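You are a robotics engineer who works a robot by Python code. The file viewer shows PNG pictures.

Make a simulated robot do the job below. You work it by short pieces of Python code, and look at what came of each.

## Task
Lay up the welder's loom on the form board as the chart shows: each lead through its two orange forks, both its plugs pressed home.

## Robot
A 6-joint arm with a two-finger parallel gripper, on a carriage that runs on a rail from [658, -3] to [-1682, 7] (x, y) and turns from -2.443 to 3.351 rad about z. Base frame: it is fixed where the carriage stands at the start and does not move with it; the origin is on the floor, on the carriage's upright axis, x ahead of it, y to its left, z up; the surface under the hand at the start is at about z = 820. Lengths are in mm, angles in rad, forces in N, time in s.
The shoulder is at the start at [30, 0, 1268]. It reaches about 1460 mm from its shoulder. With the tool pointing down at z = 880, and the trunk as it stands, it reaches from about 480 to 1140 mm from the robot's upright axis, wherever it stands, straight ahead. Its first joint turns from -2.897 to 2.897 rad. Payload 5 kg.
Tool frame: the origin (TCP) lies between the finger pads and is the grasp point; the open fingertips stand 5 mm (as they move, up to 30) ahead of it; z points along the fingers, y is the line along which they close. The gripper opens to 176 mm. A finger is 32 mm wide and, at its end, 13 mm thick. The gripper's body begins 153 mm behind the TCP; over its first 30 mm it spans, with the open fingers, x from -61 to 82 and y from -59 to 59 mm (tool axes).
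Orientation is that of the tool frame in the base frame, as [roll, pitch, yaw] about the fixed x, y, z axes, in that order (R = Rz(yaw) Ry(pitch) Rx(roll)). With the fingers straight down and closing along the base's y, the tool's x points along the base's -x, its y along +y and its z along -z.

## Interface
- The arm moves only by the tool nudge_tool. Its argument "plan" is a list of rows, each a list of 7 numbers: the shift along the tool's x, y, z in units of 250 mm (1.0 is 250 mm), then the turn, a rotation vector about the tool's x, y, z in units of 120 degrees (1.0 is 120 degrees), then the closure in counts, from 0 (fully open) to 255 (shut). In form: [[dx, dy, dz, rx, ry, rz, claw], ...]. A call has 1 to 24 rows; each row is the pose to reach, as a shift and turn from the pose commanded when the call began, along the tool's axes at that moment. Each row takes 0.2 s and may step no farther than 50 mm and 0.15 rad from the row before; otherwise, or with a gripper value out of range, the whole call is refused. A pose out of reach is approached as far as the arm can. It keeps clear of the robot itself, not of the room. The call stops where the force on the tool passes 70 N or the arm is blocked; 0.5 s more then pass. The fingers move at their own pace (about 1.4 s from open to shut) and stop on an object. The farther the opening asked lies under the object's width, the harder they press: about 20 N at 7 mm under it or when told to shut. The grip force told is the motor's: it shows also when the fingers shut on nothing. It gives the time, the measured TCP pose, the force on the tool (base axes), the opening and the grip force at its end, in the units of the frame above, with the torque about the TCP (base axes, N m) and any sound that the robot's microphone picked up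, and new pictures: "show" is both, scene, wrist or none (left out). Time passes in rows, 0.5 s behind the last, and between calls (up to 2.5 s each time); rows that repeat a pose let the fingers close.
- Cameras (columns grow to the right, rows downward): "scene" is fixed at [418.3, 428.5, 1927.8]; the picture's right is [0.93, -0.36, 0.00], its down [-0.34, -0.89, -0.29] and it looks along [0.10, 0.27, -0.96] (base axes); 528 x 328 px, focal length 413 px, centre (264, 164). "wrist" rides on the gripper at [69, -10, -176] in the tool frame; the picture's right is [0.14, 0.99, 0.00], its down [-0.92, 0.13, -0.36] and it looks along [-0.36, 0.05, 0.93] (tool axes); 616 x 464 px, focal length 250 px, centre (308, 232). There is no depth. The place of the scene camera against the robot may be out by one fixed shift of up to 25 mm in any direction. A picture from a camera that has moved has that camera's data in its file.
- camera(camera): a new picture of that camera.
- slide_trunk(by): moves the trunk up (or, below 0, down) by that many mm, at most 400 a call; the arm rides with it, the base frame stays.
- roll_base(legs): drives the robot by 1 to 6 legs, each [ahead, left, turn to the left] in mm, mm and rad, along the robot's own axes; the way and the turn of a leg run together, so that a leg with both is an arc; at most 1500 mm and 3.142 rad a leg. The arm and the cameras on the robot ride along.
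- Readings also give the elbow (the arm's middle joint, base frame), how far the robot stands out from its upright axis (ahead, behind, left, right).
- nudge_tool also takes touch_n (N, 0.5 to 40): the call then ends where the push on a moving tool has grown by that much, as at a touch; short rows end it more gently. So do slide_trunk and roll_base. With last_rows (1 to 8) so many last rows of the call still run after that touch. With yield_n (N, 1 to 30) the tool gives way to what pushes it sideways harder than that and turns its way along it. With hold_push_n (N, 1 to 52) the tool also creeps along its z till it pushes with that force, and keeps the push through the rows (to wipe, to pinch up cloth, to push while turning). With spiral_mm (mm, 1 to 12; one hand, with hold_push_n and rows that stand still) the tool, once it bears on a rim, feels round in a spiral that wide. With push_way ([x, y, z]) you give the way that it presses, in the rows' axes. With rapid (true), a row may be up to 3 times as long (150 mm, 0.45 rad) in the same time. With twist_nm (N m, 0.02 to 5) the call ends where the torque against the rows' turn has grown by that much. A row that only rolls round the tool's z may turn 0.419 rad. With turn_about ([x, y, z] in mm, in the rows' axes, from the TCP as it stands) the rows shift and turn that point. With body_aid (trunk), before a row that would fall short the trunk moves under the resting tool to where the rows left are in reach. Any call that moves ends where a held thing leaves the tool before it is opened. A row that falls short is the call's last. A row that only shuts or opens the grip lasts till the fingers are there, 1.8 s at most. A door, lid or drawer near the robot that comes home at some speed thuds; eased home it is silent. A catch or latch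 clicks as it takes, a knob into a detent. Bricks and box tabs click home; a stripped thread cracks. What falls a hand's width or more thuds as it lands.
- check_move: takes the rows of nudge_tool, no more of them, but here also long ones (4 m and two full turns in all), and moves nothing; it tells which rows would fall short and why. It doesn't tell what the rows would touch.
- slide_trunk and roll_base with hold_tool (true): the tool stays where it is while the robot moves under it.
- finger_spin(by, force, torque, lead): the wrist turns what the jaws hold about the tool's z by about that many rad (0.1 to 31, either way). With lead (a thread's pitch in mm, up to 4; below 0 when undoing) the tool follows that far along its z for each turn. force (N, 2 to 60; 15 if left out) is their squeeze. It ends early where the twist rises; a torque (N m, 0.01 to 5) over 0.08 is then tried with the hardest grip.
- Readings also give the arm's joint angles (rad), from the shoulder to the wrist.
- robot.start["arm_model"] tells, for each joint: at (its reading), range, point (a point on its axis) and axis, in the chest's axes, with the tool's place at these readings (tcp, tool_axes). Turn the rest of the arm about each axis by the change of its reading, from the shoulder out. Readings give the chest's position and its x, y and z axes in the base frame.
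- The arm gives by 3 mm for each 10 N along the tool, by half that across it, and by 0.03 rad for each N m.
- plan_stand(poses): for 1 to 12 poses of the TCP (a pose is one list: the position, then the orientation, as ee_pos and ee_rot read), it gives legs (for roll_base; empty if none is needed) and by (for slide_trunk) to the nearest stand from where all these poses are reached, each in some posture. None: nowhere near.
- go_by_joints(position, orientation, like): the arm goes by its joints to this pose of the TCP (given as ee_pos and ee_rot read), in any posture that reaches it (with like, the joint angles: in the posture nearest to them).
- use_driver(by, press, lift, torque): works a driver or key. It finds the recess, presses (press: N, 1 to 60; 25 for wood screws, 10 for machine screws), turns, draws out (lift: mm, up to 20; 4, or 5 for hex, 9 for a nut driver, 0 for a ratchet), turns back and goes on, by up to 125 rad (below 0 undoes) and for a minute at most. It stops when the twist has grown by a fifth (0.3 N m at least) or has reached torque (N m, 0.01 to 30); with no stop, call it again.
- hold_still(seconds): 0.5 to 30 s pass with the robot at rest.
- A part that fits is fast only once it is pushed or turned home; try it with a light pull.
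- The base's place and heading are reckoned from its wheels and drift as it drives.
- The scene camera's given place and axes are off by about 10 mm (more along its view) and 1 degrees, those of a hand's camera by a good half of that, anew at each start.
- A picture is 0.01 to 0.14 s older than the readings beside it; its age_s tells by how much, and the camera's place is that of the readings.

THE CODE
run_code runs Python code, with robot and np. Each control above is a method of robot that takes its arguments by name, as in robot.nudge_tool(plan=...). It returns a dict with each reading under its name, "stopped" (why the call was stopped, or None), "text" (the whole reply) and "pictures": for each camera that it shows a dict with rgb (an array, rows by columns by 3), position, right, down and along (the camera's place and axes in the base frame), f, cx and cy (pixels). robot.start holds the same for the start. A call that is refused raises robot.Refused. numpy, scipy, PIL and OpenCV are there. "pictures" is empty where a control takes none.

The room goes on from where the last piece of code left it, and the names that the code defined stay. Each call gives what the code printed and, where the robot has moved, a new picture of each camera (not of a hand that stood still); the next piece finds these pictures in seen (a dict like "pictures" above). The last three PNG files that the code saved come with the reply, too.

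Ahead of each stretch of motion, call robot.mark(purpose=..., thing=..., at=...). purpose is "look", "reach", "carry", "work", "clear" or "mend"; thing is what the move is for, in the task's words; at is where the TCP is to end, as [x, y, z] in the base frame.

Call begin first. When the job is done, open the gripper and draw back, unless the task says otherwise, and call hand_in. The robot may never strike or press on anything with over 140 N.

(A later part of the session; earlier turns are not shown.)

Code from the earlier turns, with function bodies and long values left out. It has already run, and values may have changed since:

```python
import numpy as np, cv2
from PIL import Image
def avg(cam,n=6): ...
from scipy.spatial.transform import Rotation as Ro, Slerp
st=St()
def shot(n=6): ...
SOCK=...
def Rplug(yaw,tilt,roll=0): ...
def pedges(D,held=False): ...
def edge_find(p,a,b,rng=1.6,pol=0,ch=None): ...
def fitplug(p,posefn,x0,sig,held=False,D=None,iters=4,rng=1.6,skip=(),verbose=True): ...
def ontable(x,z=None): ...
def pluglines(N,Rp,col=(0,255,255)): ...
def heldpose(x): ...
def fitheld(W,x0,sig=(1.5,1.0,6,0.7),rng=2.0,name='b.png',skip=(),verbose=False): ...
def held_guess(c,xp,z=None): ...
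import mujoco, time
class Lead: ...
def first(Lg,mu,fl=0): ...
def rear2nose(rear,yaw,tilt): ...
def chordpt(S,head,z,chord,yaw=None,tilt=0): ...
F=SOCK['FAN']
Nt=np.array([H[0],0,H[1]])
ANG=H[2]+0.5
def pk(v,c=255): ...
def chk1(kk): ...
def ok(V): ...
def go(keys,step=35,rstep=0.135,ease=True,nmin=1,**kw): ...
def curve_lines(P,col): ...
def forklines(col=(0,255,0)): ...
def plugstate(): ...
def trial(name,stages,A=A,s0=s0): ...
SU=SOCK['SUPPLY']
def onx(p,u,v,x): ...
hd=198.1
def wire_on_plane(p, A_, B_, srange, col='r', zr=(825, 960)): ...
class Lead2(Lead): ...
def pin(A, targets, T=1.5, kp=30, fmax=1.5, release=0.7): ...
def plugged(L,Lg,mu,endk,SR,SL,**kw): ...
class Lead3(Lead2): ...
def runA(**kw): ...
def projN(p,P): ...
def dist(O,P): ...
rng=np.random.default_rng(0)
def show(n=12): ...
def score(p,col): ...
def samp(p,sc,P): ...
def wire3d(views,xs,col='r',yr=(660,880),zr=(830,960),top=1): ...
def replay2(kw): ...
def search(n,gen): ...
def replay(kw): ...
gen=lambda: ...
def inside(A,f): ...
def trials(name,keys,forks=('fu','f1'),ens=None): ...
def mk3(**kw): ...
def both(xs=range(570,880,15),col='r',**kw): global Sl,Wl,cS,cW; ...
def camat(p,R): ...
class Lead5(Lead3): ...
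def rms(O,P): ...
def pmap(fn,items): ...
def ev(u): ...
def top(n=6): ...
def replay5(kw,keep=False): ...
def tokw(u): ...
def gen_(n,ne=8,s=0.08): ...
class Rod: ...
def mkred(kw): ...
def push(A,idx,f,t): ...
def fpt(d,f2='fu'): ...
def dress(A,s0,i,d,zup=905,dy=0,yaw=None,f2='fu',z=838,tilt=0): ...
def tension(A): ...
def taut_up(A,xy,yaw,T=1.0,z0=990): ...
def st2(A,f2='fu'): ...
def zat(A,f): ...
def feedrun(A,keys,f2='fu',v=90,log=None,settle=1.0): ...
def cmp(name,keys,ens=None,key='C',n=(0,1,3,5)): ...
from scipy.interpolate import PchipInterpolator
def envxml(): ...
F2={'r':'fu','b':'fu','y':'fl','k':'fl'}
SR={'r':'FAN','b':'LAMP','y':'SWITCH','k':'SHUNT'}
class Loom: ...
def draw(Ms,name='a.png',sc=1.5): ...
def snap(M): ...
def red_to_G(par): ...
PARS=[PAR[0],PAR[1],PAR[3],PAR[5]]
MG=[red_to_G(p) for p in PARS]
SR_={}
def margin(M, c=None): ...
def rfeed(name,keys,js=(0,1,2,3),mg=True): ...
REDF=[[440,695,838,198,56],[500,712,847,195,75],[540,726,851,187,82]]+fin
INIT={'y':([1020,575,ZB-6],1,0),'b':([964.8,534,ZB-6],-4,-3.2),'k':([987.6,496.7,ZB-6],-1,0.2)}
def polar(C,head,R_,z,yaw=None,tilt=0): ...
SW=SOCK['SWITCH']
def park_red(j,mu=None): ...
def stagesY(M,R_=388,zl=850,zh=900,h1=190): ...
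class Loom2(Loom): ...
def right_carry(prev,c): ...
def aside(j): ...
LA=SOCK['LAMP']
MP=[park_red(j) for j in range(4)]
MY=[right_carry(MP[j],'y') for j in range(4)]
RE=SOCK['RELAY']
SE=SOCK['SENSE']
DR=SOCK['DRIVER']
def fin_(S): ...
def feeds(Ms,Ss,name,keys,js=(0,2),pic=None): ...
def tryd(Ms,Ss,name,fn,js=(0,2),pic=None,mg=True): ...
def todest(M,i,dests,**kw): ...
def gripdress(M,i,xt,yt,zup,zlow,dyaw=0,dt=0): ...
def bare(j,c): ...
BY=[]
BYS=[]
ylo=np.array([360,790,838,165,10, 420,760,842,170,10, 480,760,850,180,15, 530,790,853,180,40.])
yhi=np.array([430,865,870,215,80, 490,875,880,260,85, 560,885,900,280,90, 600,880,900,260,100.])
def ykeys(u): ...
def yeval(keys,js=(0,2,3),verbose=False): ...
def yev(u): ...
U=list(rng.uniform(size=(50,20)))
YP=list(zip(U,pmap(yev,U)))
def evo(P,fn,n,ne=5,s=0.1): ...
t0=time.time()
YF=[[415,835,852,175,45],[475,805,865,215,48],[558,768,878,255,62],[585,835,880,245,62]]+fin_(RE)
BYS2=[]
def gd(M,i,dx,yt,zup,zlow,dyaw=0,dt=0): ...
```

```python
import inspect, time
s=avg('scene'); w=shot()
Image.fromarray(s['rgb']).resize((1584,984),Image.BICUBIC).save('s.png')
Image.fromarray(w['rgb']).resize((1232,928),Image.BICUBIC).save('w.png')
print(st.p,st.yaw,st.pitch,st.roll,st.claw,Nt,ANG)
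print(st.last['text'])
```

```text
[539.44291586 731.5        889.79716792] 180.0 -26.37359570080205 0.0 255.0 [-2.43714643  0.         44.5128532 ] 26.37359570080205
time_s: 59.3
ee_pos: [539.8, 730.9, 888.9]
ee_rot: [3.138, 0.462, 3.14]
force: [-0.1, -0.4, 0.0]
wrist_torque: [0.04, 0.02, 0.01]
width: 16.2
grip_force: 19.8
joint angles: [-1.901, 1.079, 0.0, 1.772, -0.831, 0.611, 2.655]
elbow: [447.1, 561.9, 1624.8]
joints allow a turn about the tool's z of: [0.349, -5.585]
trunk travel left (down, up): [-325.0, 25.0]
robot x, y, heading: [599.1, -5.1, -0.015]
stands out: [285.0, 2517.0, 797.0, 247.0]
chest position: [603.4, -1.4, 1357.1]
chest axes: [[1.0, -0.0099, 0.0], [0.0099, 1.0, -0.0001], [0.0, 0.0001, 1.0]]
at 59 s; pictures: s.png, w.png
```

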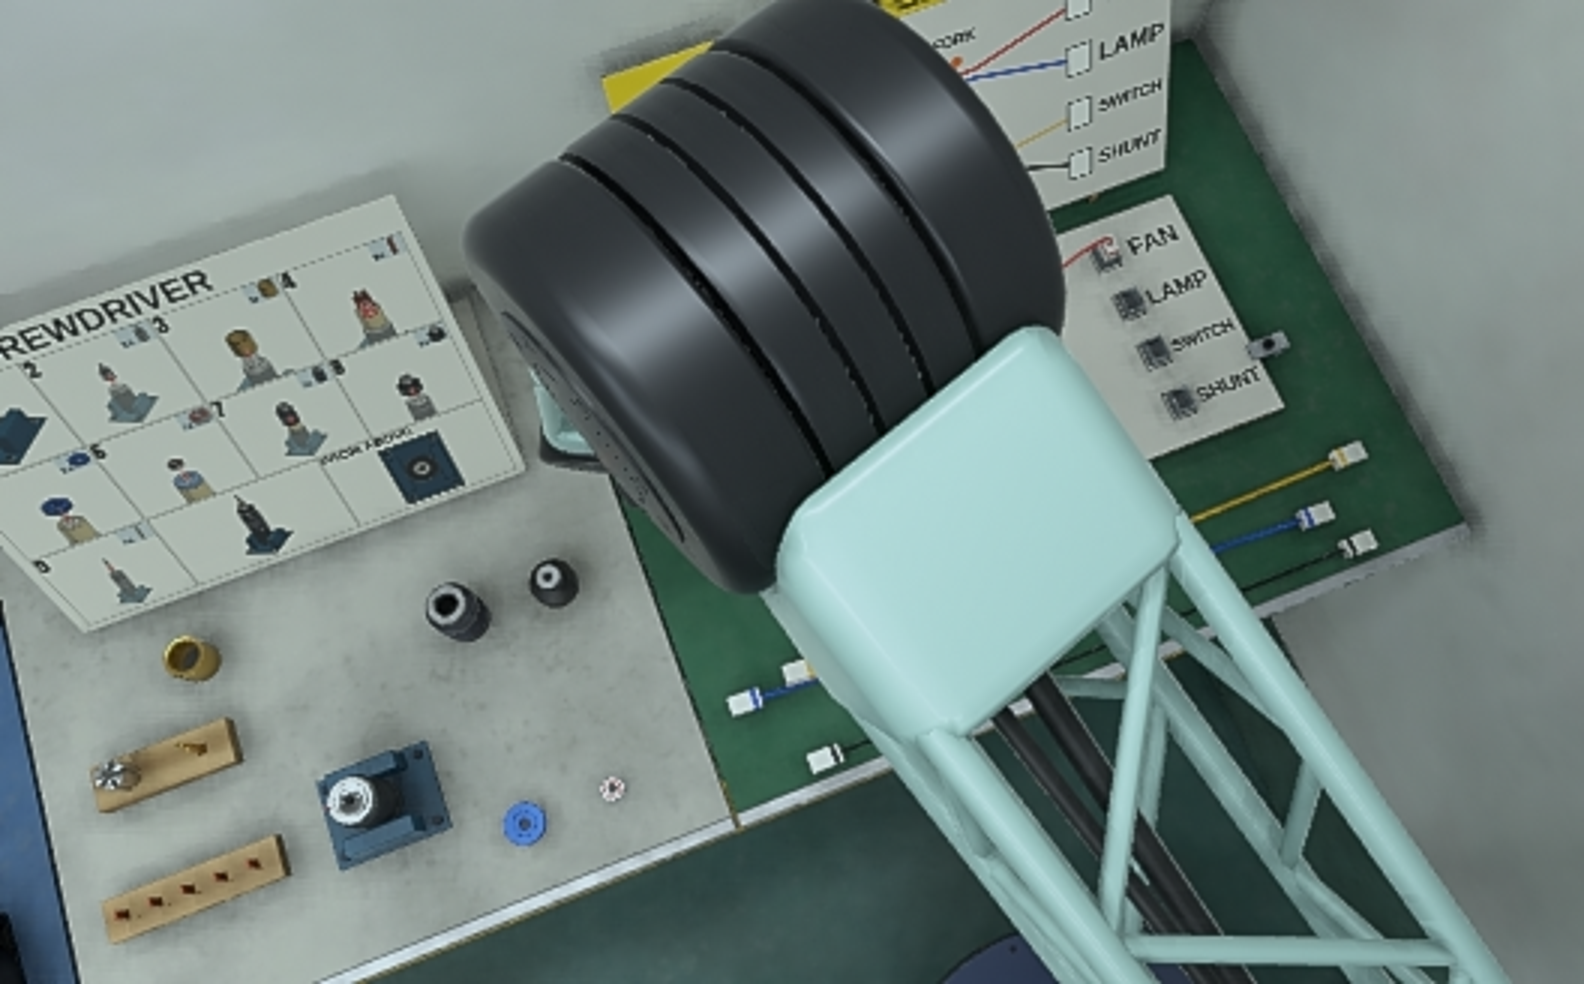

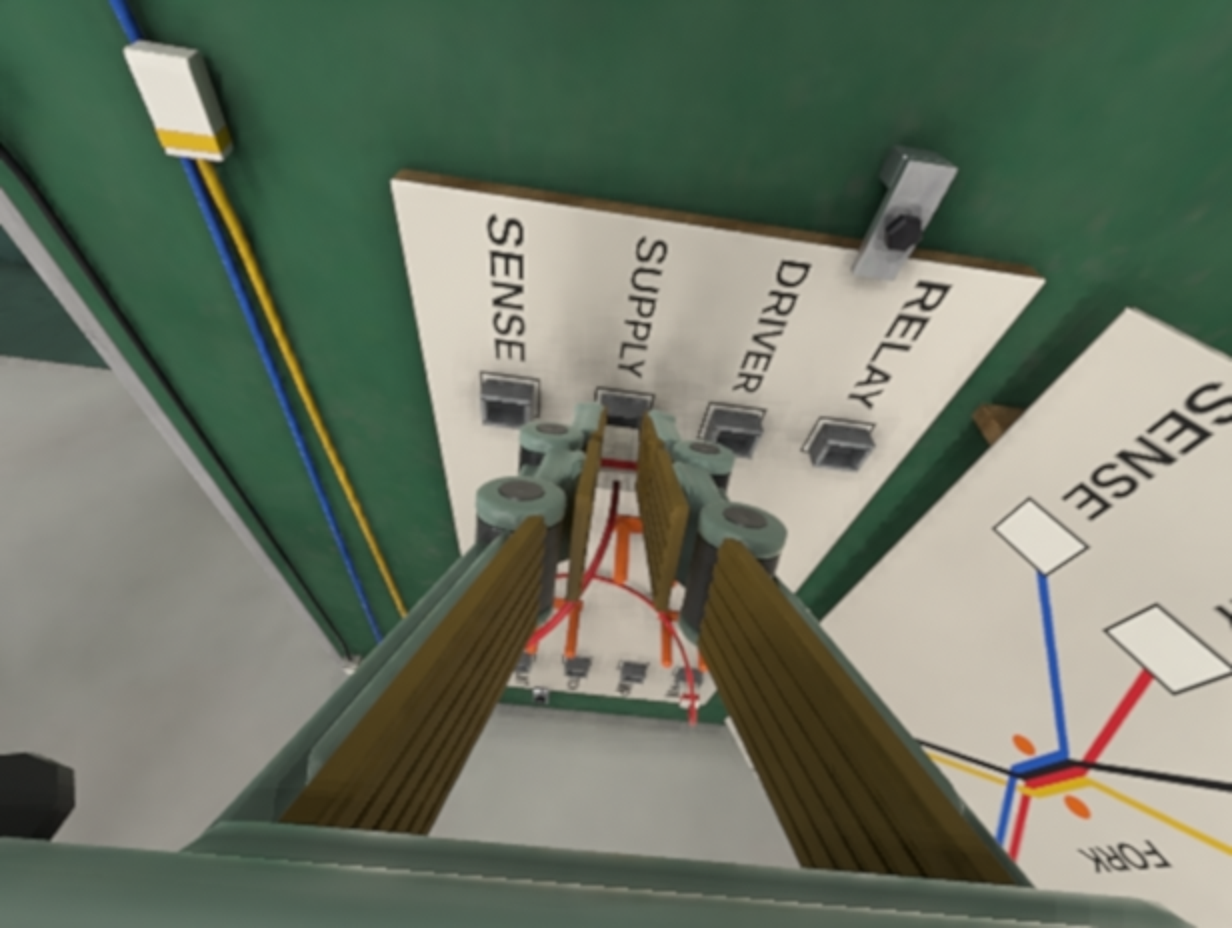

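```python
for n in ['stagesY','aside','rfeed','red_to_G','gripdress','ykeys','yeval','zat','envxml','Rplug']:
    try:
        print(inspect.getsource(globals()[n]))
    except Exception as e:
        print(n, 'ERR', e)
print(YF,REDF,F,SU,SW,LA,RE,SE,DR)
print(type(MG),len(MG),type(MY),type(MP),type(SR_))
import os; print(os.cpu_count())
```

```text
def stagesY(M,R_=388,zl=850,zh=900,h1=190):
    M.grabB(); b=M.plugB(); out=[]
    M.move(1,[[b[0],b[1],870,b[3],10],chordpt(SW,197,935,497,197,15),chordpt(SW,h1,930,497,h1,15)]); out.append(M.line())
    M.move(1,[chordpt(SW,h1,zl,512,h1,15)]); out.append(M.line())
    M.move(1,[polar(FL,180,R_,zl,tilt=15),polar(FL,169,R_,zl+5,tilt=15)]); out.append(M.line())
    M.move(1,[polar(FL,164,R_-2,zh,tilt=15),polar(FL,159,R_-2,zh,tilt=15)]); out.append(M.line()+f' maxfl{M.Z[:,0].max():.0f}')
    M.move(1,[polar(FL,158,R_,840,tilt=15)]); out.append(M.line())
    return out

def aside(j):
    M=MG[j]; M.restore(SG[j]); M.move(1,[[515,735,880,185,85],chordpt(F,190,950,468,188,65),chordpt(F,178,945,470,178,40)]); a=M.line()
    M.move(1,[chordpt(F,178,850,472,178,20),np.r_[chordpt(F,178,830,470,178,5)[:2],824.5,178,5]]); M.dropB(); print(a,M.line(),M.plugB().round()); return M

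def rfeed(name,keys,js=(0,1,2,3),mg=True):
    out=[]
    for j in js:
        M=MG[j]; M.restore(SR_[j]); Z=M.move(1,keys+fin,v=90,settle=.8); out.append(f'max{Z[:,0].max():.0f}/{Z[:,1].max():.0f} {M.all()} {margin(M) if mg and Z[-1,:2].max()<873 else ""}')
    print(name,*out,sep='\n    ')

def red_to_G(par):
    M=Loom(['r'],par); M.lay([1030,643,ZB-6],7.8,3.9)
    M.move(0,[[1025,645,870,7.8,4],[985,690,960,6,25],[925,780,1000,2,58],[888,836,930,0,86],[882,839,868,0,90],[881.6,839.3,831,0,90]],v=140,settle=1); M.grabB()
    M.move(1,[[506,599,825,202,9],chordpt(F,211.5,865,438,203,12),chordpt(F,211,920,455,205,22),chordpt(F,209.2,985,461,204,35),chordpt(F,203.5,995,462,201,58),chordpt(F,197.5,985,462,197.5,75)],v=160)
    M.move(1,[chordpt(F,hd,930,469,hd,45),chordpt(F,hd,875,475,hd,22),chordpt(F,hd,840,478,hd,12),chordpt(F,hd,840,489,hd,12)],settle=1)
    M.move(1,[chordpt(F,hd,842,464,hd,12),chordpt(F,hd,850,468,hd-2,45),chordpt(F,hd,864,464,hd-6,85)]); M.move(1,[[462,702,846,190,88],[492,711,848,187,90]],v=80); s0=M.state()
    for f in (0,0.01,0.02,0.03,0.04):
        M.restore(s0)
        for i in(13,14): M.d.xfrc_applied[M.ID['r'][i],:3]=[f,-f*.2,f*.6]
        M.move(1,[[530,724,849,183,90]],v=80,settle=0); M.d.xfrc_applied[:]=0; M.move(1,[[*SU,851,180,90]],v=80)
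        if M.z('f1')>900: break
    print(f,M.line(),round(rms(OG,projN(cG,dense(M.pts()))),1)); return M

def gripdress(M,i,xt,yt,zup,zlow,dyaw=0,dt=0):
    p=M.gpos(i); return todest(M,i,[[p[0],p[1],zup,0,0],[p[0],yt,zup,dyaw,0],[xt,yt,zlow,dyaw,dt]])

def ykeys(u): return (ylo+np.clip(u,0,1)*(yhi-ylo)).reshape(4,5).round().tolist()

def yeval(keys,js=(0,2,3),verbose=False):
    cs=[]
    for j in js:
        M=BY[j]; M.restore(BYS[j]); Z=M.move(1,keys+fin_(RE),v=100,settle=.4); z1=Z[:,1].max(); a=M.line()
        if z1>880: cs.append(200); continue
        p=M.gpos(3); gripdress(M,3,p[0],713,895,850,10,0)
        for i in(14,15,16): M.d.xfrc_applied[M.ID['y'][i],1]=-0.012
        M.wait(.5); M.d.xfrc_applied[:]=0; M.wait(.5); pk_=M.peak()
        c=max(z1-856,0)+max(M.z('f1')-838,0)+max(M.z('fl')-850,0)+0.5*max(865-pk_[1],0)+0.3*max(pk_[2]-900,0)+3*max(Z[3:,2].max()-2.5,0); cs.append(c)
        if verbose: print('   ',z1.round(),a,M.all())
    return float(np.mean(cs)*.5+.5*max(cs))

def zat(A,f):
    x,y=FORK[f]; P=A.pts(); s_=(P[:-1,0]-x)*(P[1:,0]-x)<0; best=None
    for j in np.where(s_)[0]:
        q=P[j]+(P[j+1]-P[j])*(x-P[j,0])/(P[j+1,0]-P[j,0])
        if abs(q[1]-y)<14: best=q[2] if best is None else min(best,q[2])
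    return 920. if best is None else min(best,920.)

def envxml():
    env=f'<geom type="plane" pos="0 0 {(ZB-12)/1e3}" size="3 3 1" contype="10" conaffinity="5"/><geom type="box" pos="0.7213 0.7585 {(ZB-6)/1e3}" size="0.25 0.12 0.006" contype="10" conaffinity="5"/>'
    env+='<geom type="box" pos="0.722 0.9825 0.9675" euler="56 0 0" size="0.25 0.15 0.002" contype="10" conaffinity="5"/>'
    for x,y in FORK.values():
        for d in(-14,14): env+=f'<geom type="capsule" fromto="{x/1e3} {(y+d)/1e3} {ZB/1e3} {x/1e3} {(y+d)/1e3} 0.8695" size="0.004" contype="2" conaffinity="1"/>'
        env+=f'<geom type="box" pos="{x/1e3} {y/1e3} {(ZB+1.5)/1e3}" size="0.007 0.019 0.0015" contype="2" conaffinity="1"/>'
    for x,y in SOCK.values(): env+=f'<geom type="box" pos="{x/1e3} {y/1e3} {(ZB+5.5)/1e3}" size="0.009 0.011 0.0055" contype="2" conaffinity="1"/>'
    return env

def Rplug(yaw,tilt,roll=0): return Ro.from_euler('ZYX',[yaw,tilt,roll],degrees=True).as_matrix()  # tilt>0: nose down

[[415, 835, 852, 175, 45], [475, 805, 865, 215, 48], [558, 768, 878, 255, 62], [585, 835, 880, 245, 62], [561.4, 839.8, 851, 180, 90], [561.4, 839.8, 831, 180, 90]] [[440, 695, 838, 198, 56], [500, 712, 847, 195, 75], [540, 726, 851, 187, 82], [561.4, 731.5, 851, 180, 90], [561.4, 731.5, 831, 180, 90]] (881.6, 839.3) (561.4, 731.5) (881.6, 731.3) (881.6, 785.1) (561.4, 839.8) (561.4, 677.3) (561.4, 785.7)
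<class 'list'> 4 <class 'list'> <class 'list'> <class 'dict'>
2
at 59 s; pictures: none, as the robot has not moved
```

```python
def mir(keys): return [[k[0],1517-k[1],k[2],360-k[3],k[4]] for k in keys]
def thread(M,S,h0,h1,L,zup=940,tl=15):
    M.grabB(); b=M.plugB()
    M.move(1,[[b[0],b[1],865,b[3],8],chordpt(S,h0,zup,L-24,h0,tl+10),chordpt(S,h1,zup,L-24,h1,tl+10)],v=140)
    M.move(1,[chordpt(S,h1,885,L-14,h1,tl+5),chordpt(S,h1,842,L-10,h1,tl),chordpt(S,h1,842,L-1,h1,tl)]); return M.line()
def seqYB(j):
    log=[]; sn=[]
    M=park_red(j); M=right_carry(M,'y'); log.append(('y right',M.all(),M.plugB().round())); 
    log.append(thread(M,SW,197,173.2,516)); sn.append(snap(M))
    M.move(1,YF,v=100,settle=.8); log.append(('y fed',M.line(),M.all())); 
    p=M.gpos(2); gd(M,2,10,715,900,840); log.append(('y fl',p.round(),M.all())); sn.append(snap(M))
    M=right_carry(M,'b'); log.append(('b right',M.all(),M.plugB().round())); sn.append(snap(M))
    return M,log,sn
t0=time.time(); M,log,sn=seqYB(0); print(time.time()-t0)
for l in log: print(l)
draw(sn,'a.png',1.0); MB0=M; SB0=M.state()
```

```text
17.293318510055542
('y right', 'r:870/848[627, 757, 846] y:920/920[708, 594, 829]', array([449., 575., 824., 180.,  -0.]))
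[[744.0, 866.0]][[758.0, 857.0]] T9.2
('y fed', '[[725.0, 875.0]][[760.0, 843.0]] T9.2', 'r:865/839[560, 734, 843] y:920/843[602, 869, 912]')
('y fl', array([820., 727., 886.]), 'r:862/835[560, 733, 843] y:844/841[613, 841, 935]')
('b right', 'r:871/847[629, 757, 845] y:842/920[564, 785, 915] b:920/920[662, 675, 840]', array([429., 559., 824., 205.,  -0.]))
at 59 s; pictures: a.png
```

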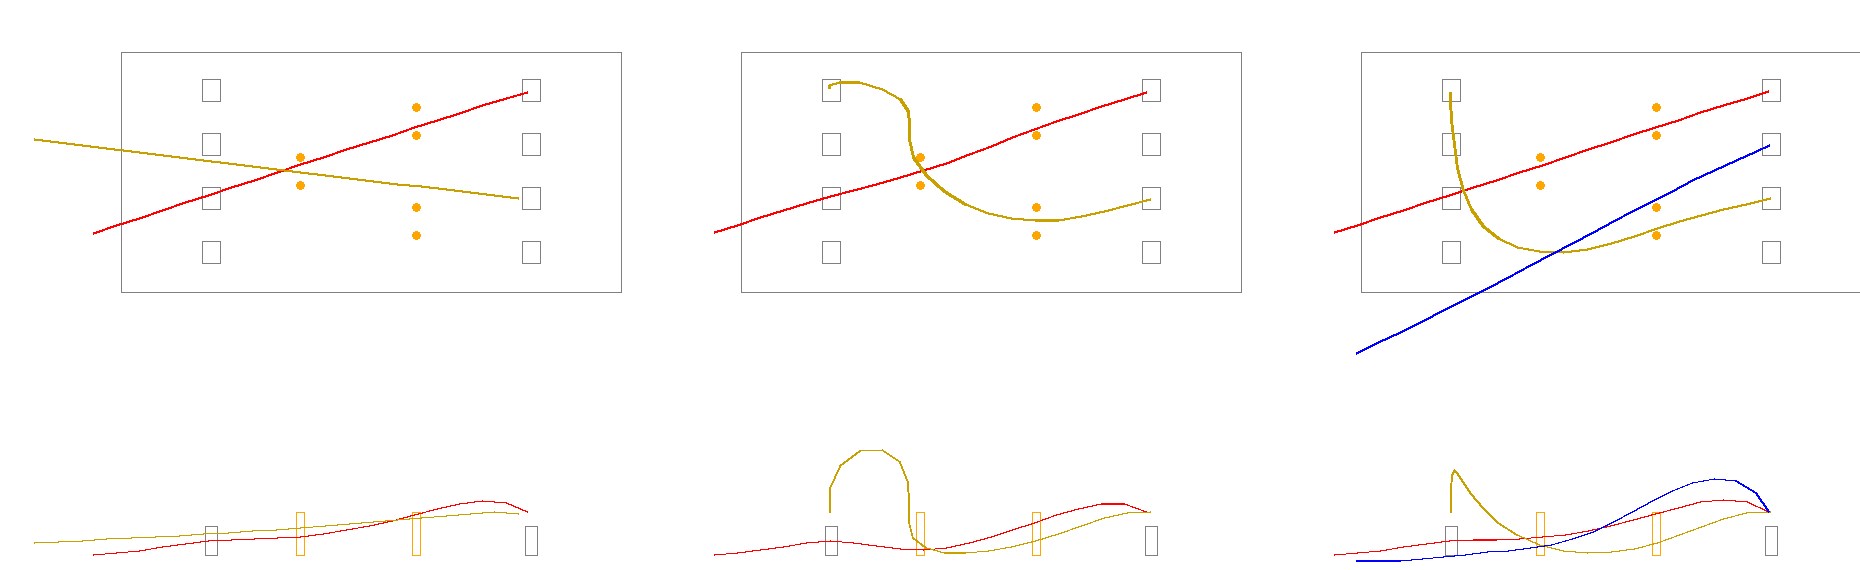

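```python
import textwrap
src=textwrap.dedent(inspect.getsource(Loom2.__init__)).replace('if i<11:','if True:')
ns={}; exec(src,globals(),ns); Loom2.__init__=ns['__init__']
def lay_at(M,i,dest,yaw,tilt=0,zup=930,v=90):
    # grip segment i, carry it to dest with heading yaw (toward the left end), press down
    S=M.d.site(f'{M.c}g{i}'); p=S.xpos*1e3; t=-S.xmat.reshape(3,3)[:,0]; y0=np.degrees(np.arctan2(t[1],t[0]))%360; t0=np.degrees(np.arcsin(-t[2]))
    return todest(M,i,[[p[0],p[1],max(zup,p[2]),0,0],[dest[0],dest[1],zup,yaw-y0,0],[*dest,yaw-y0,tilt]],v=v)
def tA(a):
    j,i=a; M=bare(j,'k'); out=[]
    lay_at(M,i,[745,708.6,836],175); out.append(M.all()); s1=snap(M)
    lay_at(M,i+5,[632,762,836],165); out.append(M.all()); s2=snap(M)
    return out,s1,s2
R_=pmap(tA,[(0,5),(0,6),(0,7),(0,8),(2,6),(2,7)])
for r in R_: print(r[0])
draw([R_[2][1],R_[2][2],R_[5][2]],'a.png',1.0)
```

```text
['k:865/920[598, 652, 832]', 'k:865/835[527, 689, 835]']
['k:891/920[655, 686, 839]', 'k:920/840[558, 741, 843]']
['k:920/920[668, 704, 838]', 'k:920/837[554, 709, 846]']
['k:868/920[630, 670, 832]', 'k:920/835[555, 711, 845]']
['k:882/920[651, 687, 836]', 'k:920/838[545, 719, 843]']
['k:868/920[616, 650, 832]', 'k:920/835[552, 709, 846]']
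at 59 s; pictures: a.png
```

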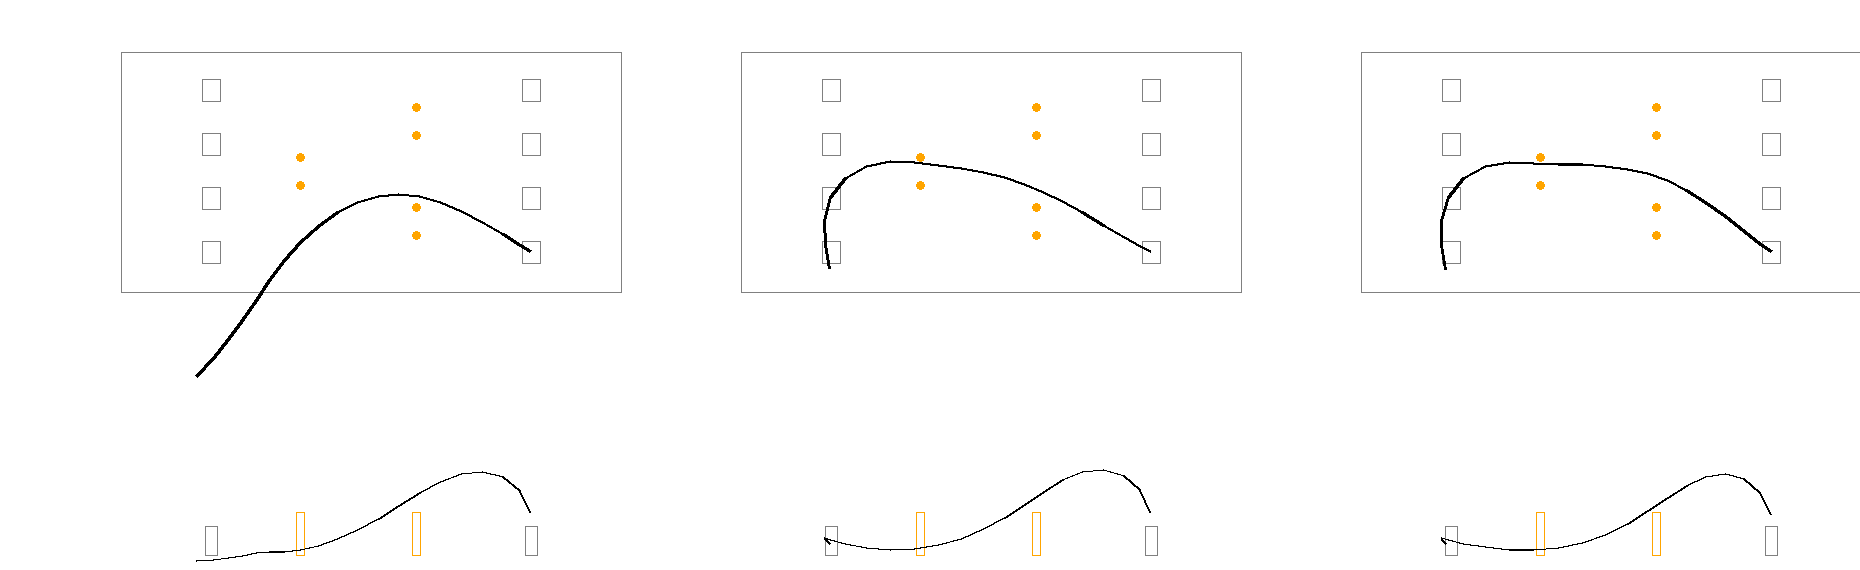

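```python
def rtest(a):
    keys,j=a; M=MG[j]; M.restore(SR_[j]); Z=M.move(1,keys+fin_(SU),v=100,settle=.8); s=snap(M)
    return f'max{Z[:,0].max():.0f}/{Z[:,1].max():.0f} T{Z[:,2].max():.1f} {M.all()} {margin(M) if Z[-1,:2].max()<873 else ""}',s
K={'REDF':REDF[:3],
   'side':[[440,690,838,205,50],[500,690,847,215,65],[570,690,856,215,75]],
   'side2':[[425,660,836,230,40],[480,680,840,200,55],[540,740,853,150,70],[565,735,855,140,75]],
   'side3':[[440,695,838,198,50],[500,735,847,170,60],[550,750,853,130,65],[570,735,856,125,75]],
   'hook':[chordpt(F,hd,838,482,270,20),[470,690,840,250,55],[530,715,850,200,75]]}
for n,k in K.items():
    r=pmap(rtest,[(k,j) for j in range(4)]); print(n,*[x[0] for x in r],sep='\n   ')
    if n=='REDF': draw([r[0][1],r[2][1],r[3][1]],'a.png',1.0)
    if n=='side3': draw([r[0][1],r[2][1],r[3][1]],'b.png',1.0)
```

```text
REDF
   max870/852 T1.1 r:859/849[589, 718, 932] [0.06, 0.2]
   max870/851 T0.9 r:859/847[590, 716, 931] [0.06, 0.2]
   max864/848 T0.7 r:855/848[583, 712, 936] [0.06, 0.2]
   max870/850 T0.6 r:861/847[587, 713, 931] [0.1, 0.2]
side
   max870/850 T1.1 r:859/839[574, 768, 926] [0.1, 0.2]
   max869/851 T0.9 r:858/839[572, 770, 925] [0.1, 0.2]
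   max864/848 T0.7 r:854/838[569, 758, 936] [0.1, 0.2]
   max870/850 T0.6 r:859/839[575, 750, 935] [0.1, 0.06]
side2
   max873/920 T1.2 r:857/920[606, 699, 913] 
   max872/920 T1.1 r:854/920[603, 699, 915] 
   max867/853 T0.8 r:854/849[583, 711, 936] [0.06, 0.2]
   max873/920 T0.7 r:850/920[601, 699, 918] 
side3
   max870/850 T1.1 r:866/837[599, 702, 917] [0.06, 0.2]
   max869/851 T0.9 r:865/837[598, 701, 916] [0.06, 0.2]
   max864/848 T0.7 r:859/838[592, 700, 925] [0.06, 0.2]
   max870/850 T0.6 r:868/837[594, 701, 918] [0.1, 0.2]
hook
   max872/853 T6.1 r:865/841[582, 749, 933] [0.1, 0.03]
   max871/852 T5.5 r:856/848[597, 761, 937] [0.06, 0.03]
   max867/867 T4.2 r:849/867[602, 714, 938] [0.03, 0.03]
   max867/920 T3.3 r:851/920[600, 690, 913]
at 59 s; pictures: a.png, b.png
```

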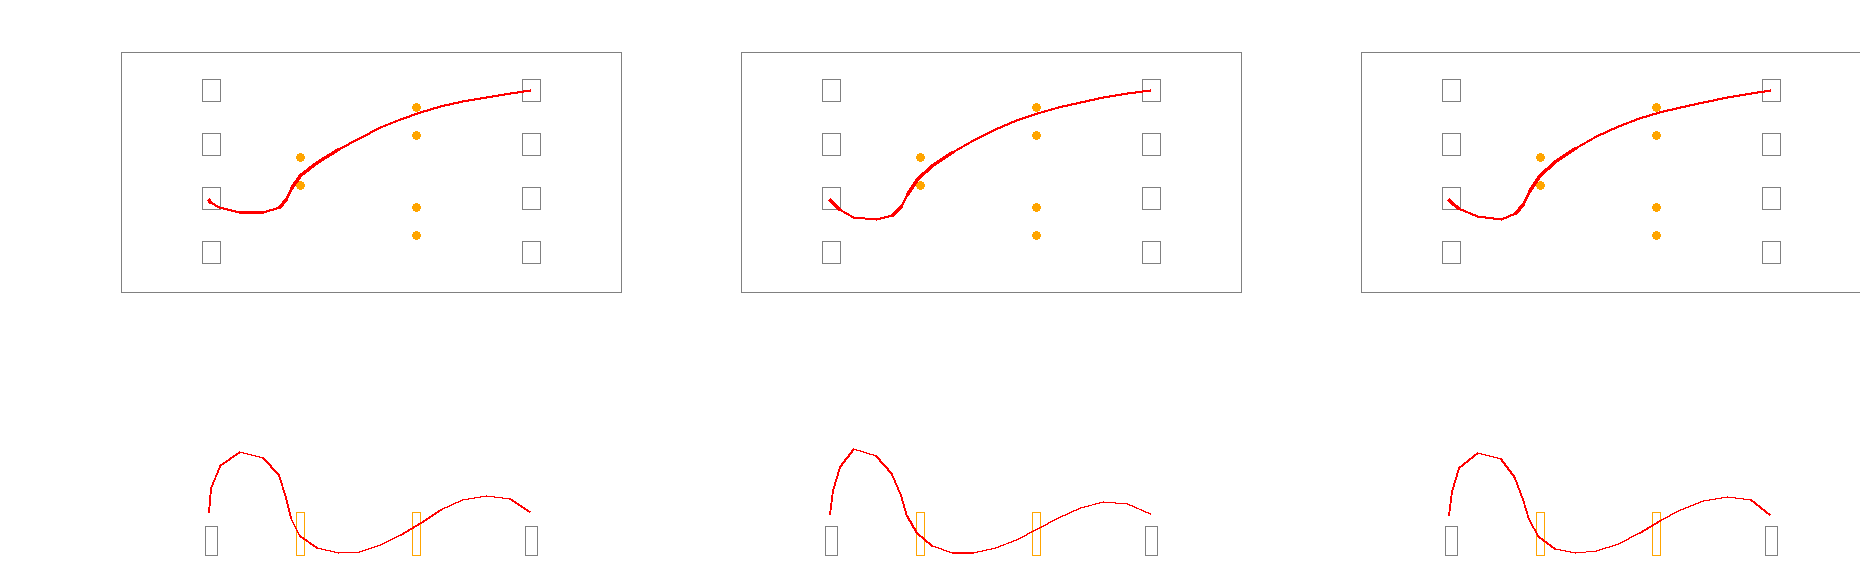

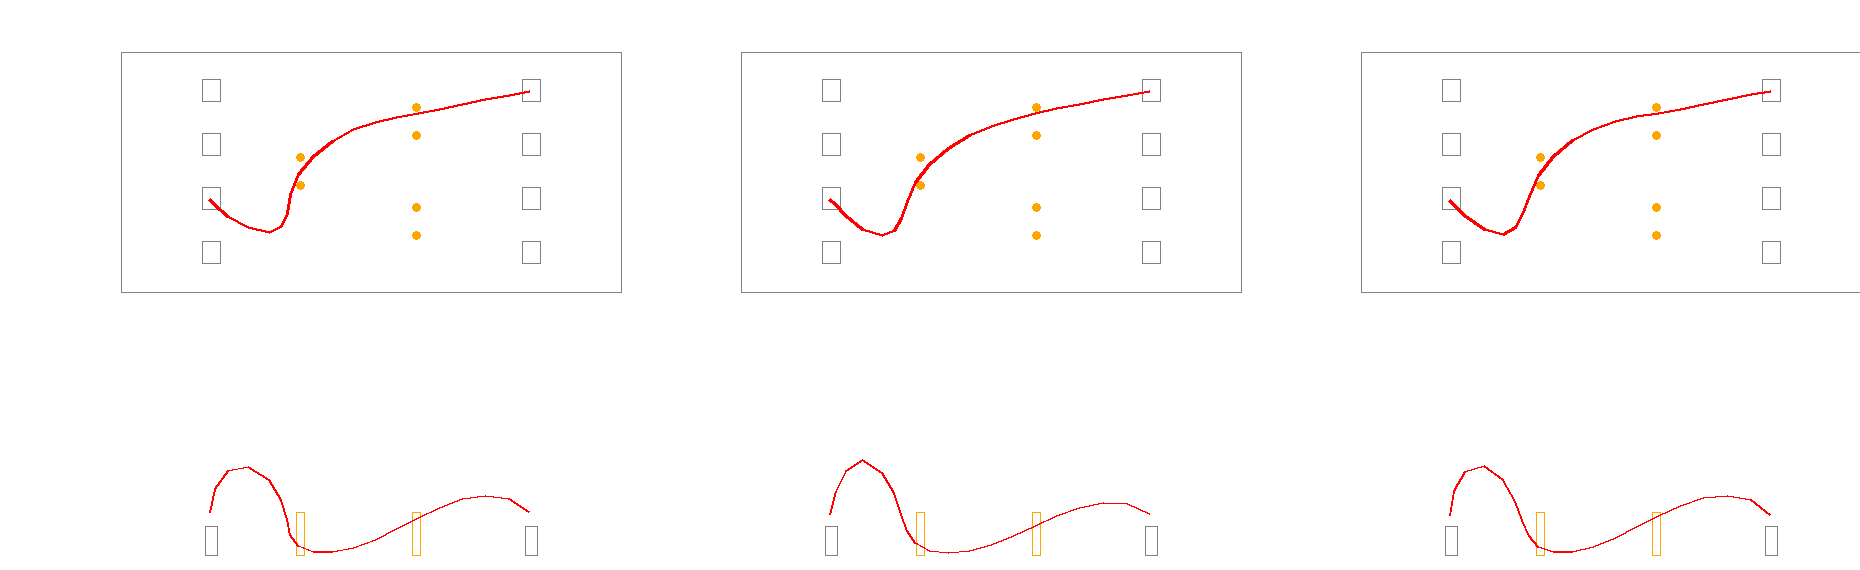

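```python
def k6(k): k=np.array(k,float); return k if len(k)==6 else np.r_[k,0]
def Rk(k): k=k6(k); return Ro.from_euler('ZXY',[k[3],k[5],k[4]],degrees=True).as_matrix()
def move6(s,e,keys,v=110,settle=.4):
    K=np.array([k6(s.cur[s.c,e])]+[k6(k) for k in keys]); T=np.r_[0,np.cumsum([max(np.linalg.norm((b-a)[:3])/v,np.linalg.norm((b-a)[3:])/50,.05) for a,b in zip(K[:-1],K[1:])])]
    X=PchipInterpolator(T,K)(np.linspace(0,T[-1],max(2,int(T[-1]*200)))); Q=Ro.from_euler('ZXY',X[:,[3,5,4]],degrees=True).as_quat()[:,[3,0,1,2]]; i=s.ix(e); Z=[]
    for j,(x,q) in enumerate(zip(X,Q)):
        s.d.mocap_pos[i]=x[:3]/1e3; s.d.mocap_quat[i]=q; s.step()
        if j%20==0: Z.append((s.z(F2[s.c]),s.z('f1'),s.T()))
    s.cur[s.c,e]=K[-1]; s.wait(settle); Z.append((s.z(F2[s.c]),s.z('f1'),s.T())); s.Z=np.array(Z); return s.Z
Loom.move=move6
rg=np.random.default_rng(5); P10=[dict(p) for p in PARS]
for Lg,ky,eta,mu,GJ,stub in [(90,40,.05,1.,.3,13),(110,30,.05,1.,.08,13),(100,25,.03,.8,.7,12),(95,45,.1,1.,.05,10),(115,22,.03,.9,.3,13),(100,30,.05,.7,.1,13)]:
    P10.append(dict(PARS[0],Lg=Lg,ky=ky,eta=eta,mu=mu,GJ=GJ,stub=stub))
RETH=[[510,718,865,187,88],chordpt(F,198,915,468,195,75),chordpt(F,197.5,905,474,197,60),chordpt(F,hd,860,477,hd,35),chordpt(F,hd,840,484,hd,20)]
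t0=time.time(); ME=[];SE0=[];SEG=[]
for P in P10:
    M=red_to_G(P) ; M2_=Loom2(['r'],P,M) if not isinstance(M,Loom2) else M
    M=M2_; M.wait(.3); SEG.append(M.state()); g=M.line() if hasattr(M,'Z') else M.cross(650.7); M.move(1,RETH); print('    ',g,'->',M.line()); ME.append(M); SE0.append(M.state())
print(time.time()-t0)
```

```text
0.01 [[803.0, 853.0]][[683.0, 902.0]] T0.2 2.5
     [[683.0, 903.0]] -> [[804.0, 866.0]][[766.0, 852.0]] T1.0
0.01 [[803.0, 852.0]][[681.0, 901.0]] T0.2 3.4
     [[682.0, 902.0]] -> [[803.0, 865.0]][[765.0, 850.0]] T0.9
0.04 [[801.0, 853.0]][[751.0, 849.0]] T0.2 8.4
     [[751.0, 848.0]] -> [[803.0, 863.0]][[765.0, 849.0]] T0.7
0 [[897.0, 902.0]][[885.0, 926.0]] T0.2 27.0
     [[884.0, 926.0]] -> [[804.0, 866.0]][[766.0, 849.0]] T0.6
0.01 [[816.0, 852.0]][[695.0, 895.0]] T0.2 6.4
     [[696.0, 896.0]] -> [[804.0, 867.0]][[766.0, 854.0]] T0.9
0 [[888.0, 920.0]][[872.0, 949.0]] T0.2 26.1
     [[875.0, 944.0]] -> [[804.0, 869.0]][[766.0, 854.0]] T1.1
0.04 [[816.0, 853.0]][[754.0, 855.0]] T0.2 10.7
     [[754.0, 855.0]] -> [[805.0, 864.0]][[766.0, 849.0]] T0.7
0.01 [[802.0, 874.0]][[676.0, 900.0]] T0.2 7.6
     [[676.0, 900.0]] -> [[803.0, 869.0]][[765.0, 852.0]] T0.6
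0 [[886.0, 921.0]][[870.0, 958.0]] T0.2 24.3
     [[870.0, 959.0]] -> [[805.0, 867.0]][[766.0, 852.0]] T1.0
0.01 [[803.0, 852.0]][[681.0, 903.0]] T0.2 2.6
     [[681.0, 903.0]] -> [[804.0, 866.0]][[766.0, 851.0]] T0.9
57.705708503723145
at 59 s; pictures: none, as the robot has not moved
```

```python
def gust(M,c,fy=0,fz=0,t=.4,ids=(13,14,15)):
    n=M.N[c]-19
    for i in ids: M.d.xfrc_applied[M.ID[c][i+n],1:3]=[fy,fz]
    M.wait(t); M.d.xfrc_applied[:]=0; M.wait(.3)
rlo=np.array([[420,660,832,165,25,-30],[475,680,846,165,45,-40],[530,700,850,165,55,-45],[550,700,853,170,60,-40]],float).ravel()
rhi=np.array([[465,740,850,205,65,20],[525,770,865,205,85,10],[590,775,880,205,90,10],[600,750,875,200,95,10]],float).ravel()
def rkeys(u): return (rlo+np.clip(u,0,1)*(rhi-rlo)).reshape(4,6).round().tolist()
def reval(keys,js=(0,2,5,6),verbose=False):
    cs=[]
    for j in js:
        M=ME[j]; M.restore(SE0[j]); Z=M.move(1,keys+fin_(SU),v=100,settle=.4); z1=Z[:,1].max(); a=M.all()
        if z1>880 or Z[-1,0]>885: cs.append(100); 
        else:
            gust(M,'r',fy=.012); pk_=M.peak()
            cs.append(max(z1-853,0)+max(M.z('f1')-836,0)+max(M.z('fu')-858,0)+0.4*max(pk_[1]-700,0)+0.2*max(pk_[2]-905,0)+3*max(Z[3:,2].max()-2.5,0))
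        if verbose: print('   ',j,Z[:,:2].max(0).round(),a,M.all(),round(cs[-1]))
    return float(np.mean(cs)*.5+.5*max(cs))
rev=lambda u:reval(rkeys(u))
k0=np.array([[440,695,838,195,50,0],[500,735,847,185,60,-8],[550,750,853,180,73,-19],[570,735,856,180,81,-12]],float); u0=(k0.ravel()-rlo)/(rhi-rlo)
t0=time.time(); print(reval(k0.tolist(),range(10),True),time.time()-t0)
RP=[(u0,rev(u0))]
U=[np.clip(u0+rng.normal(size=24)*.2,0,1) for i in range(40)]; RP+=list(zip(U,pmap(rev,U))); RP.sort(key=lambda x:x[1]); print([round(c) for u,c in RP],time.time()-t0)
```

```text
0 [869. 852.] r:865/837[599, 701, 916] r:865/837[598, 702, 917] 11
    1 [869. 850.] r:865/837[598, 699, 915] r:865/837[597, 700, 916] 10
    2 [863. 849.] r:860/838[593, 699, 924] r:859/839[592, 701, 926] 9
    3 [871. 849.] r:868/837[596, 700, 918] r:867/838[595, 701, 919] 14
    4 [869. 854.] r:863/837[597, 701, 916] r:863/838[596, 705, 920] 13
    5 [881. 857.] r:869/838[597, 707, 920] r:869/838[596, 707, 921] 23
    6 [865. 849.] r:861/838[596, 701, 923] r:861/839[595, 704, 926] 12
    7 [876. 852.] r:872/837[596, 704, 917] r:872/838[596, 705, 917] 20
    8 [874. 852.] r:871/838[597, 706, 925] r:871/838[596, 707, 927] 23
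    9 [869. 851.] r:865/837[599, 701, 916] r:865/838[599, 702, 917] 12
18.853571369718885 10.605174541473389
[15, 16, 17, 18, 18, 18, 19, 20, 22, 23, 23, 24, 24, 25, 26, 65, 65, 65, 66, 66, 66, 66, 68, 68, 68, 68, 68, 69, 70, 71, 80, 80, 80, 83, 89, 89, 89, 93, 93, 94, 97] 111.76000428199768
at 59 s; pictures: none, as the robot has not moved
```

```python
t0=time.time()
for g in range(4):
    evo(RP,rev,20,ne=6,s=.09); print([round(c,1) for u,c in RP[:6]],round(time.time()-t0))
for u,c in RP[:3]: print(rkeys(u))
```

```text
[13.4, 14.5, 14.7, 15.0, 15.1, 16.0] 51
[12.9, 13.2, 13.4, 13.7, 13.9, 14.5] 100
[12.1, 12.9, 12.9, 13.2, 13.3, 13.4] 153
[11.4, 12.1, 12.4, 12.5, 12.7, 12.9] 210
[[445.0, 702.0, 837.0, 188.0, 51.0, -10.0], [500.0, 770.0, 853.0, 173.0, 76.0, -35.0], [563.0, 762.0, 854.0, 171.0, 84.0, 3.0], [561.0, 719.0, 865.0, 186.0, 74.0, -28.0]]
[[450.0, 693.0, 837.0, 186.0, 51.0, -12.0], [500.0, 770.0, 849.0, 174.0, 77.0, -30.0], [562.0, 775.0, 851.0, 168.0, 82.0, 2.0], [558.0, 721.0, 866.0, 192.0, 72.0, -33.0]]
[[446.0, 730.0, 832.0, 182.0, 52.0, -1.0], [504.0, 770.0, 846.0, 187.0, 55.0, -24.0], [573.0, 737.0, 853.0, 165.0, 90.0, -5.0], [576.0, 722.0, 861.0, 170.0, 72.0, -22.0]]
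at 59 s; pictures: none, as the robot has not moved
```

```python
def mir(keys): return [[k[0],1517-k[1],k[2],360-k[3],k[4],-k6(k)[5]] for k in keys]
RF=[[440,700,838,193,50,0],[500,745,849,183,62,-12],[552,750,853,180,76,-18],[568,728,858,180,79,-18]]
SH=SOCK['SHUNT']
def thread2(M,S,h0,h1,L,zup=1000,tl=20,pull=4):
    M.grabB(); b=M.plugB()
    M.move(1,[[b[0],b[1],870,b[3],8],chordpt(S,h0,930,L-30,h0,tl),chordpt(S,h0-3,zup,L-20,h0-3,tl+10),chordpt(S,h1,zup,L-20,h1,tl+10)],v=140); a=M.line()
    M.move(1,[chordpt(S,h1,900,L-12,h1,tl+5),chordpt(S,h1,842,L-10,h1,tl),chordpt(S,h1,842,L-pull,h1,tl)]); return a+' > '+M.line()
def seqRK(j):
    log=[]; sn=[]; M=ME[j]; M.restore(SE0[j]); M.move(1,RF+fin_(SU),v=100,settle=.5); log.append(M.all())
    M=right_carry(M,'k'); log.append((M.all(),M.plugB().round())); sn.append(snap(M))
    log.append(thread2(M,SH,200,161.9,490)); log.append(M.all()); sn.append(snap(M))
    M.move(1,mir(RF)+fin_(DR),v=100,settle=.8); log.append((M.line(),M.all())); sn.append(snap(M))
    return M,log,sn
t0=time.time(); MK={}; SK={}
for j in (0,2,6):
    M,log,sn=seqRK(j); MK[j]=M; SK[j]=M.state(); print(j,*log,sep='\n   ')
    if j==0: draw(sn,'a.png',1.0)
print(time.time()-t0)
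```

```text
0
   r:865/837[599, 700, 916]
   ('r:865/837[598, 702, 917] k:920/920[670, 578, 826]', array([452., 488., 824., 197.,  -0.]))
   [[710.0, 921.0]][[747.0, 942.0]] T0.2 > [[712.0, 867.0]][[751.0, 855.0]] T2.5
   r:864/837[598, 702, 917] k:867/855[618, 762, 853]
   ('[[701.0, 864.0]][[760.0, 842.0]] T2.5', 'r:864/837[598, 702, 918] k:864/842[593, 810, 923]')
2
   r:860/838[593, 699, 924]
   ('r:859/838[592, 700, 925] k:920/920[667, 582, 824]', array([451., 488., 824., 197.,  -0.]))
   [[707.0, 911.0]][[743.0, 929.0]] T0.2 > [[712.0, 866.0]][[751.0, 854.0]] T1.1
   r:859/838[592, 700, 925] k:866/854[617, 762, 851]
   ('[[701.0, 860.0]][[762.0, 843.0]] T1.1', 'r:859/838[593, 700, 925] k:860/843[584, 810, 930]')
6
   r:861/838[596, 701, 923]
   ('r:861/838[596, 702, 923] k:920/920[493, 500, 824]', array([455., 489., 824., 196.,  -0.]))
   [[700.0, 911.0]][[739.0, 930.0]] T0.2 > [[711.0, 865.0]][[751.0, 853.0]] T1.2
   r:861/838[595, 703, 924] k:865/853[618, 762, 851]
   ('[[701.0, 860.0]][[762.0, 844.0]] T1.2', 'r:861/838[595, 703, 924] k:860/844[587, 806, 931]')
25.504007577896118
at 59 s; pictures: a.png
```

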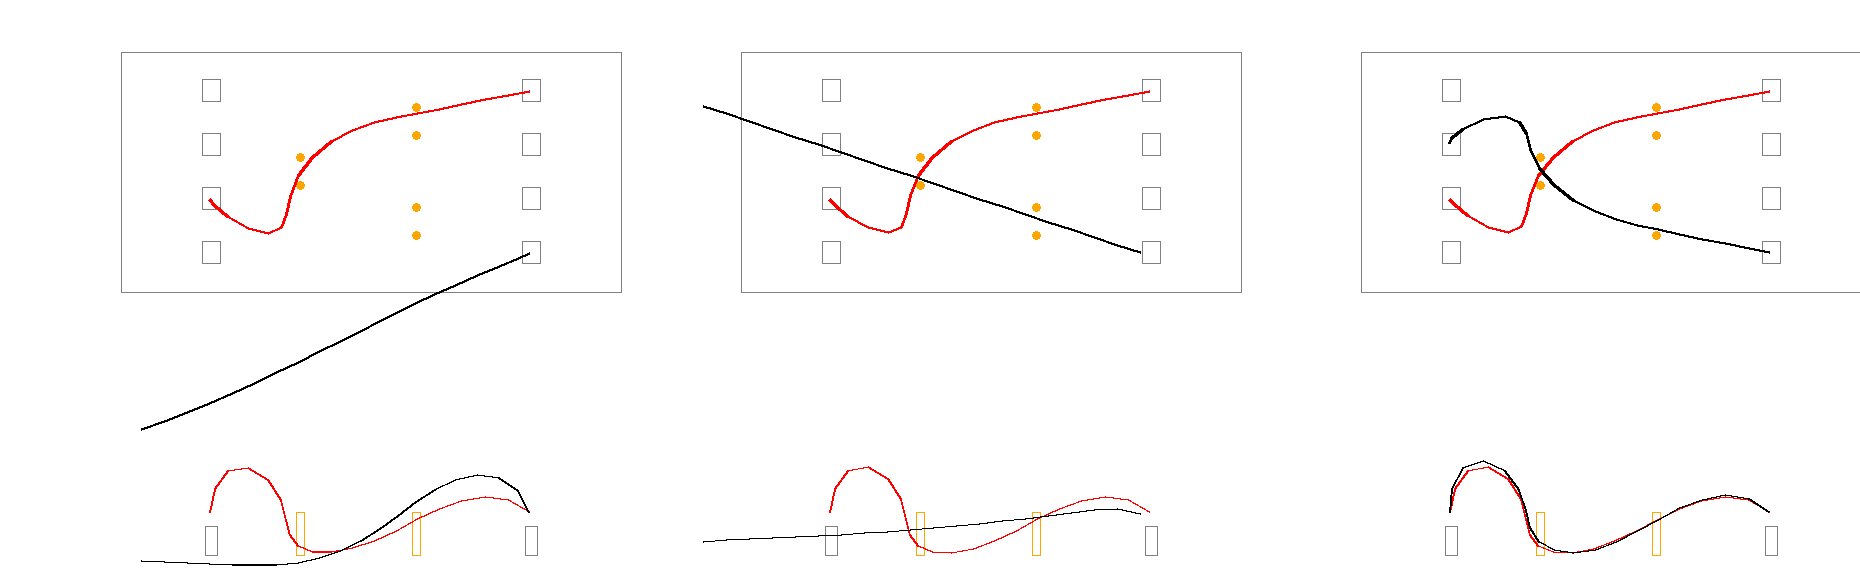

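```python
def thread3(M,S,h0,h1,L,zup=1030,tl=20,pull=4):
    M.grabB(); b=M.plugB()
    M.move(1,[[b[0],b[1],870,b[3],8],chordpt(S,h0,940,L-30,h0,tl),chordpt(S,h0-2,zup,L-16,h0-2,tl+10),chordpt(S,h1,zup,L-14,h1,tl+10)],v=140); a=M.line()
    M.move(1,[chordpt(S,h1,900,L-10,h1,tl+5),chordpt(S,h1,842,L-10,h1,tl),chordpt(S,h1,842,L-pull,h1,tl)]); return a+' > '+M.line()
MBl={};SBl={}
for j in (0,2,6):
    M=MK[j]; M.restore(SK[j]); M=right_carry(M,'b'); print(j,M.all(),M.plugB().round()); s1=snap(M)
    print('   ',thread3(M,LA,204,186.6,516),M.all()); MBl[j]=M; SBl[j]=M.state()
    if j==0: sn=[s1,snap(M)]
def btest(a):
    keys,j=a; M=MBl[j]; M.restore(SBl[j]); Z=M.move(1,keys+fin_(SE),v=100,settle=.6); s=snap(M)
    return f'max{Z[:,1].max():.0f} T{Z[:,2].max():.1f} {M.line()} {M.all()}',s
K={'direct':[[420,720,838,190,50,0],[490,700,849,190,65,0],[540,682,853,185,80,0]],
   'helix':[[400,680,836,215,30,0],[450,640,840,260,35,0],[520,650,850,310,50,0],[555,675,855,330,75,0]],
   'lean':[[420,720,838,185,50,0],[490,725,849,183,62,-15],[535,700,855,180,72,-25],[565,680,858,180,79,-22]]}
for n,k in K.items():
    r=pmap(btest,[(k,j) for j in (0,2)]); print(n,*[x[0] for x in r],sep='\n   '); sn.append(r[0][1])
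draw(sn[:2],'a.png',1.0); draw(sn[2:],'b.png',1.0)
```

```text
0 r:864/837[598, 702, 917] k:863/842[593, 808, 925] b:920/920[661, 677, 837] [429. 559. 824. 205.  -0.]
    [[772.0, 918.0]][[758.0, 946.0]] T0.2 > [[773.0, 869.0]][[759.0, 857.0]] T2.1 r:864/837[598, 703, 918] k:863/842[593, 808, 925] b:920/857[605, 754, 854]
2 r:859/838[593, 700, 925] k:860/844[584, 810, 930] b:920/920[656, 677, 833] [424. 558. 824. 205.  -0.]
    [[769.0, 910.0]][[754.0, 936.0]] T0.2 > [[773.0, 865.0]][[759.0, 851.0]] T0.6 r:859/838[593, 700, 925] k:860/844[584, 810, 930] b:920/851[605, 753, 847]
6 r:861/838[595, 703, 924] k:860/844[587, 806, 931] b:920/920[657, 680, 833] [428. 557. 824. 205.  -0.]
    [[770.0, 910.0]][[755.0, 936.0]] T0.2 > [[773.0, 865.0]][[759.0, 851.0]] T0.7 r:861/838[595, 703, 924] k:860/844[587, 806, 932] b:920/851[605, 753, 847]
direct
   max858 T2.1 [[729.0, 856.0]][[764.0, 848.0]] T2.1 r:864/838[598, 703, 918] k:863/842[593, 808, 925] b:920/848[566, 722, 924]
   max851 T0.6 [[747.0, 869.0]][[757.0, 844.0]] T0.6 r:859/838[593, 700, 925] k:859/843[584, 809, 931] b:920/844[546, 721, 919]
helix
   max858 T2.1 [[751.0, 869.0]][[760.0, 847.0]] T2.1 r:864/838[598, 703, 918] k:863/842[592, 807, 926] b:920/847[551, 721, 924]
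   max851 T0.6 [[749.0, 866.0]][[759.0, 846.0]] T0.6 r:859/838[593, 700, 925] k:859/844[584, 809, 931] b:920/846[549, 721, 923]
lean
   max858 T2.1 [[786.0, 856.0]][[767.0, 857.0]] T2.1 r:864/837[599, 702, 917] k:863/842[593, 808, 925] b:920/857[573, 730, 941]
   max861 T0.6 [[729.0, 848.0]][[766.0, 858.0]] T0.6 r:859/838[593, 700, 925] k:860/844[584, 809, 931] b:920/858[576, 739, 931]
at 59 s; pictures: a.png, b.png
```

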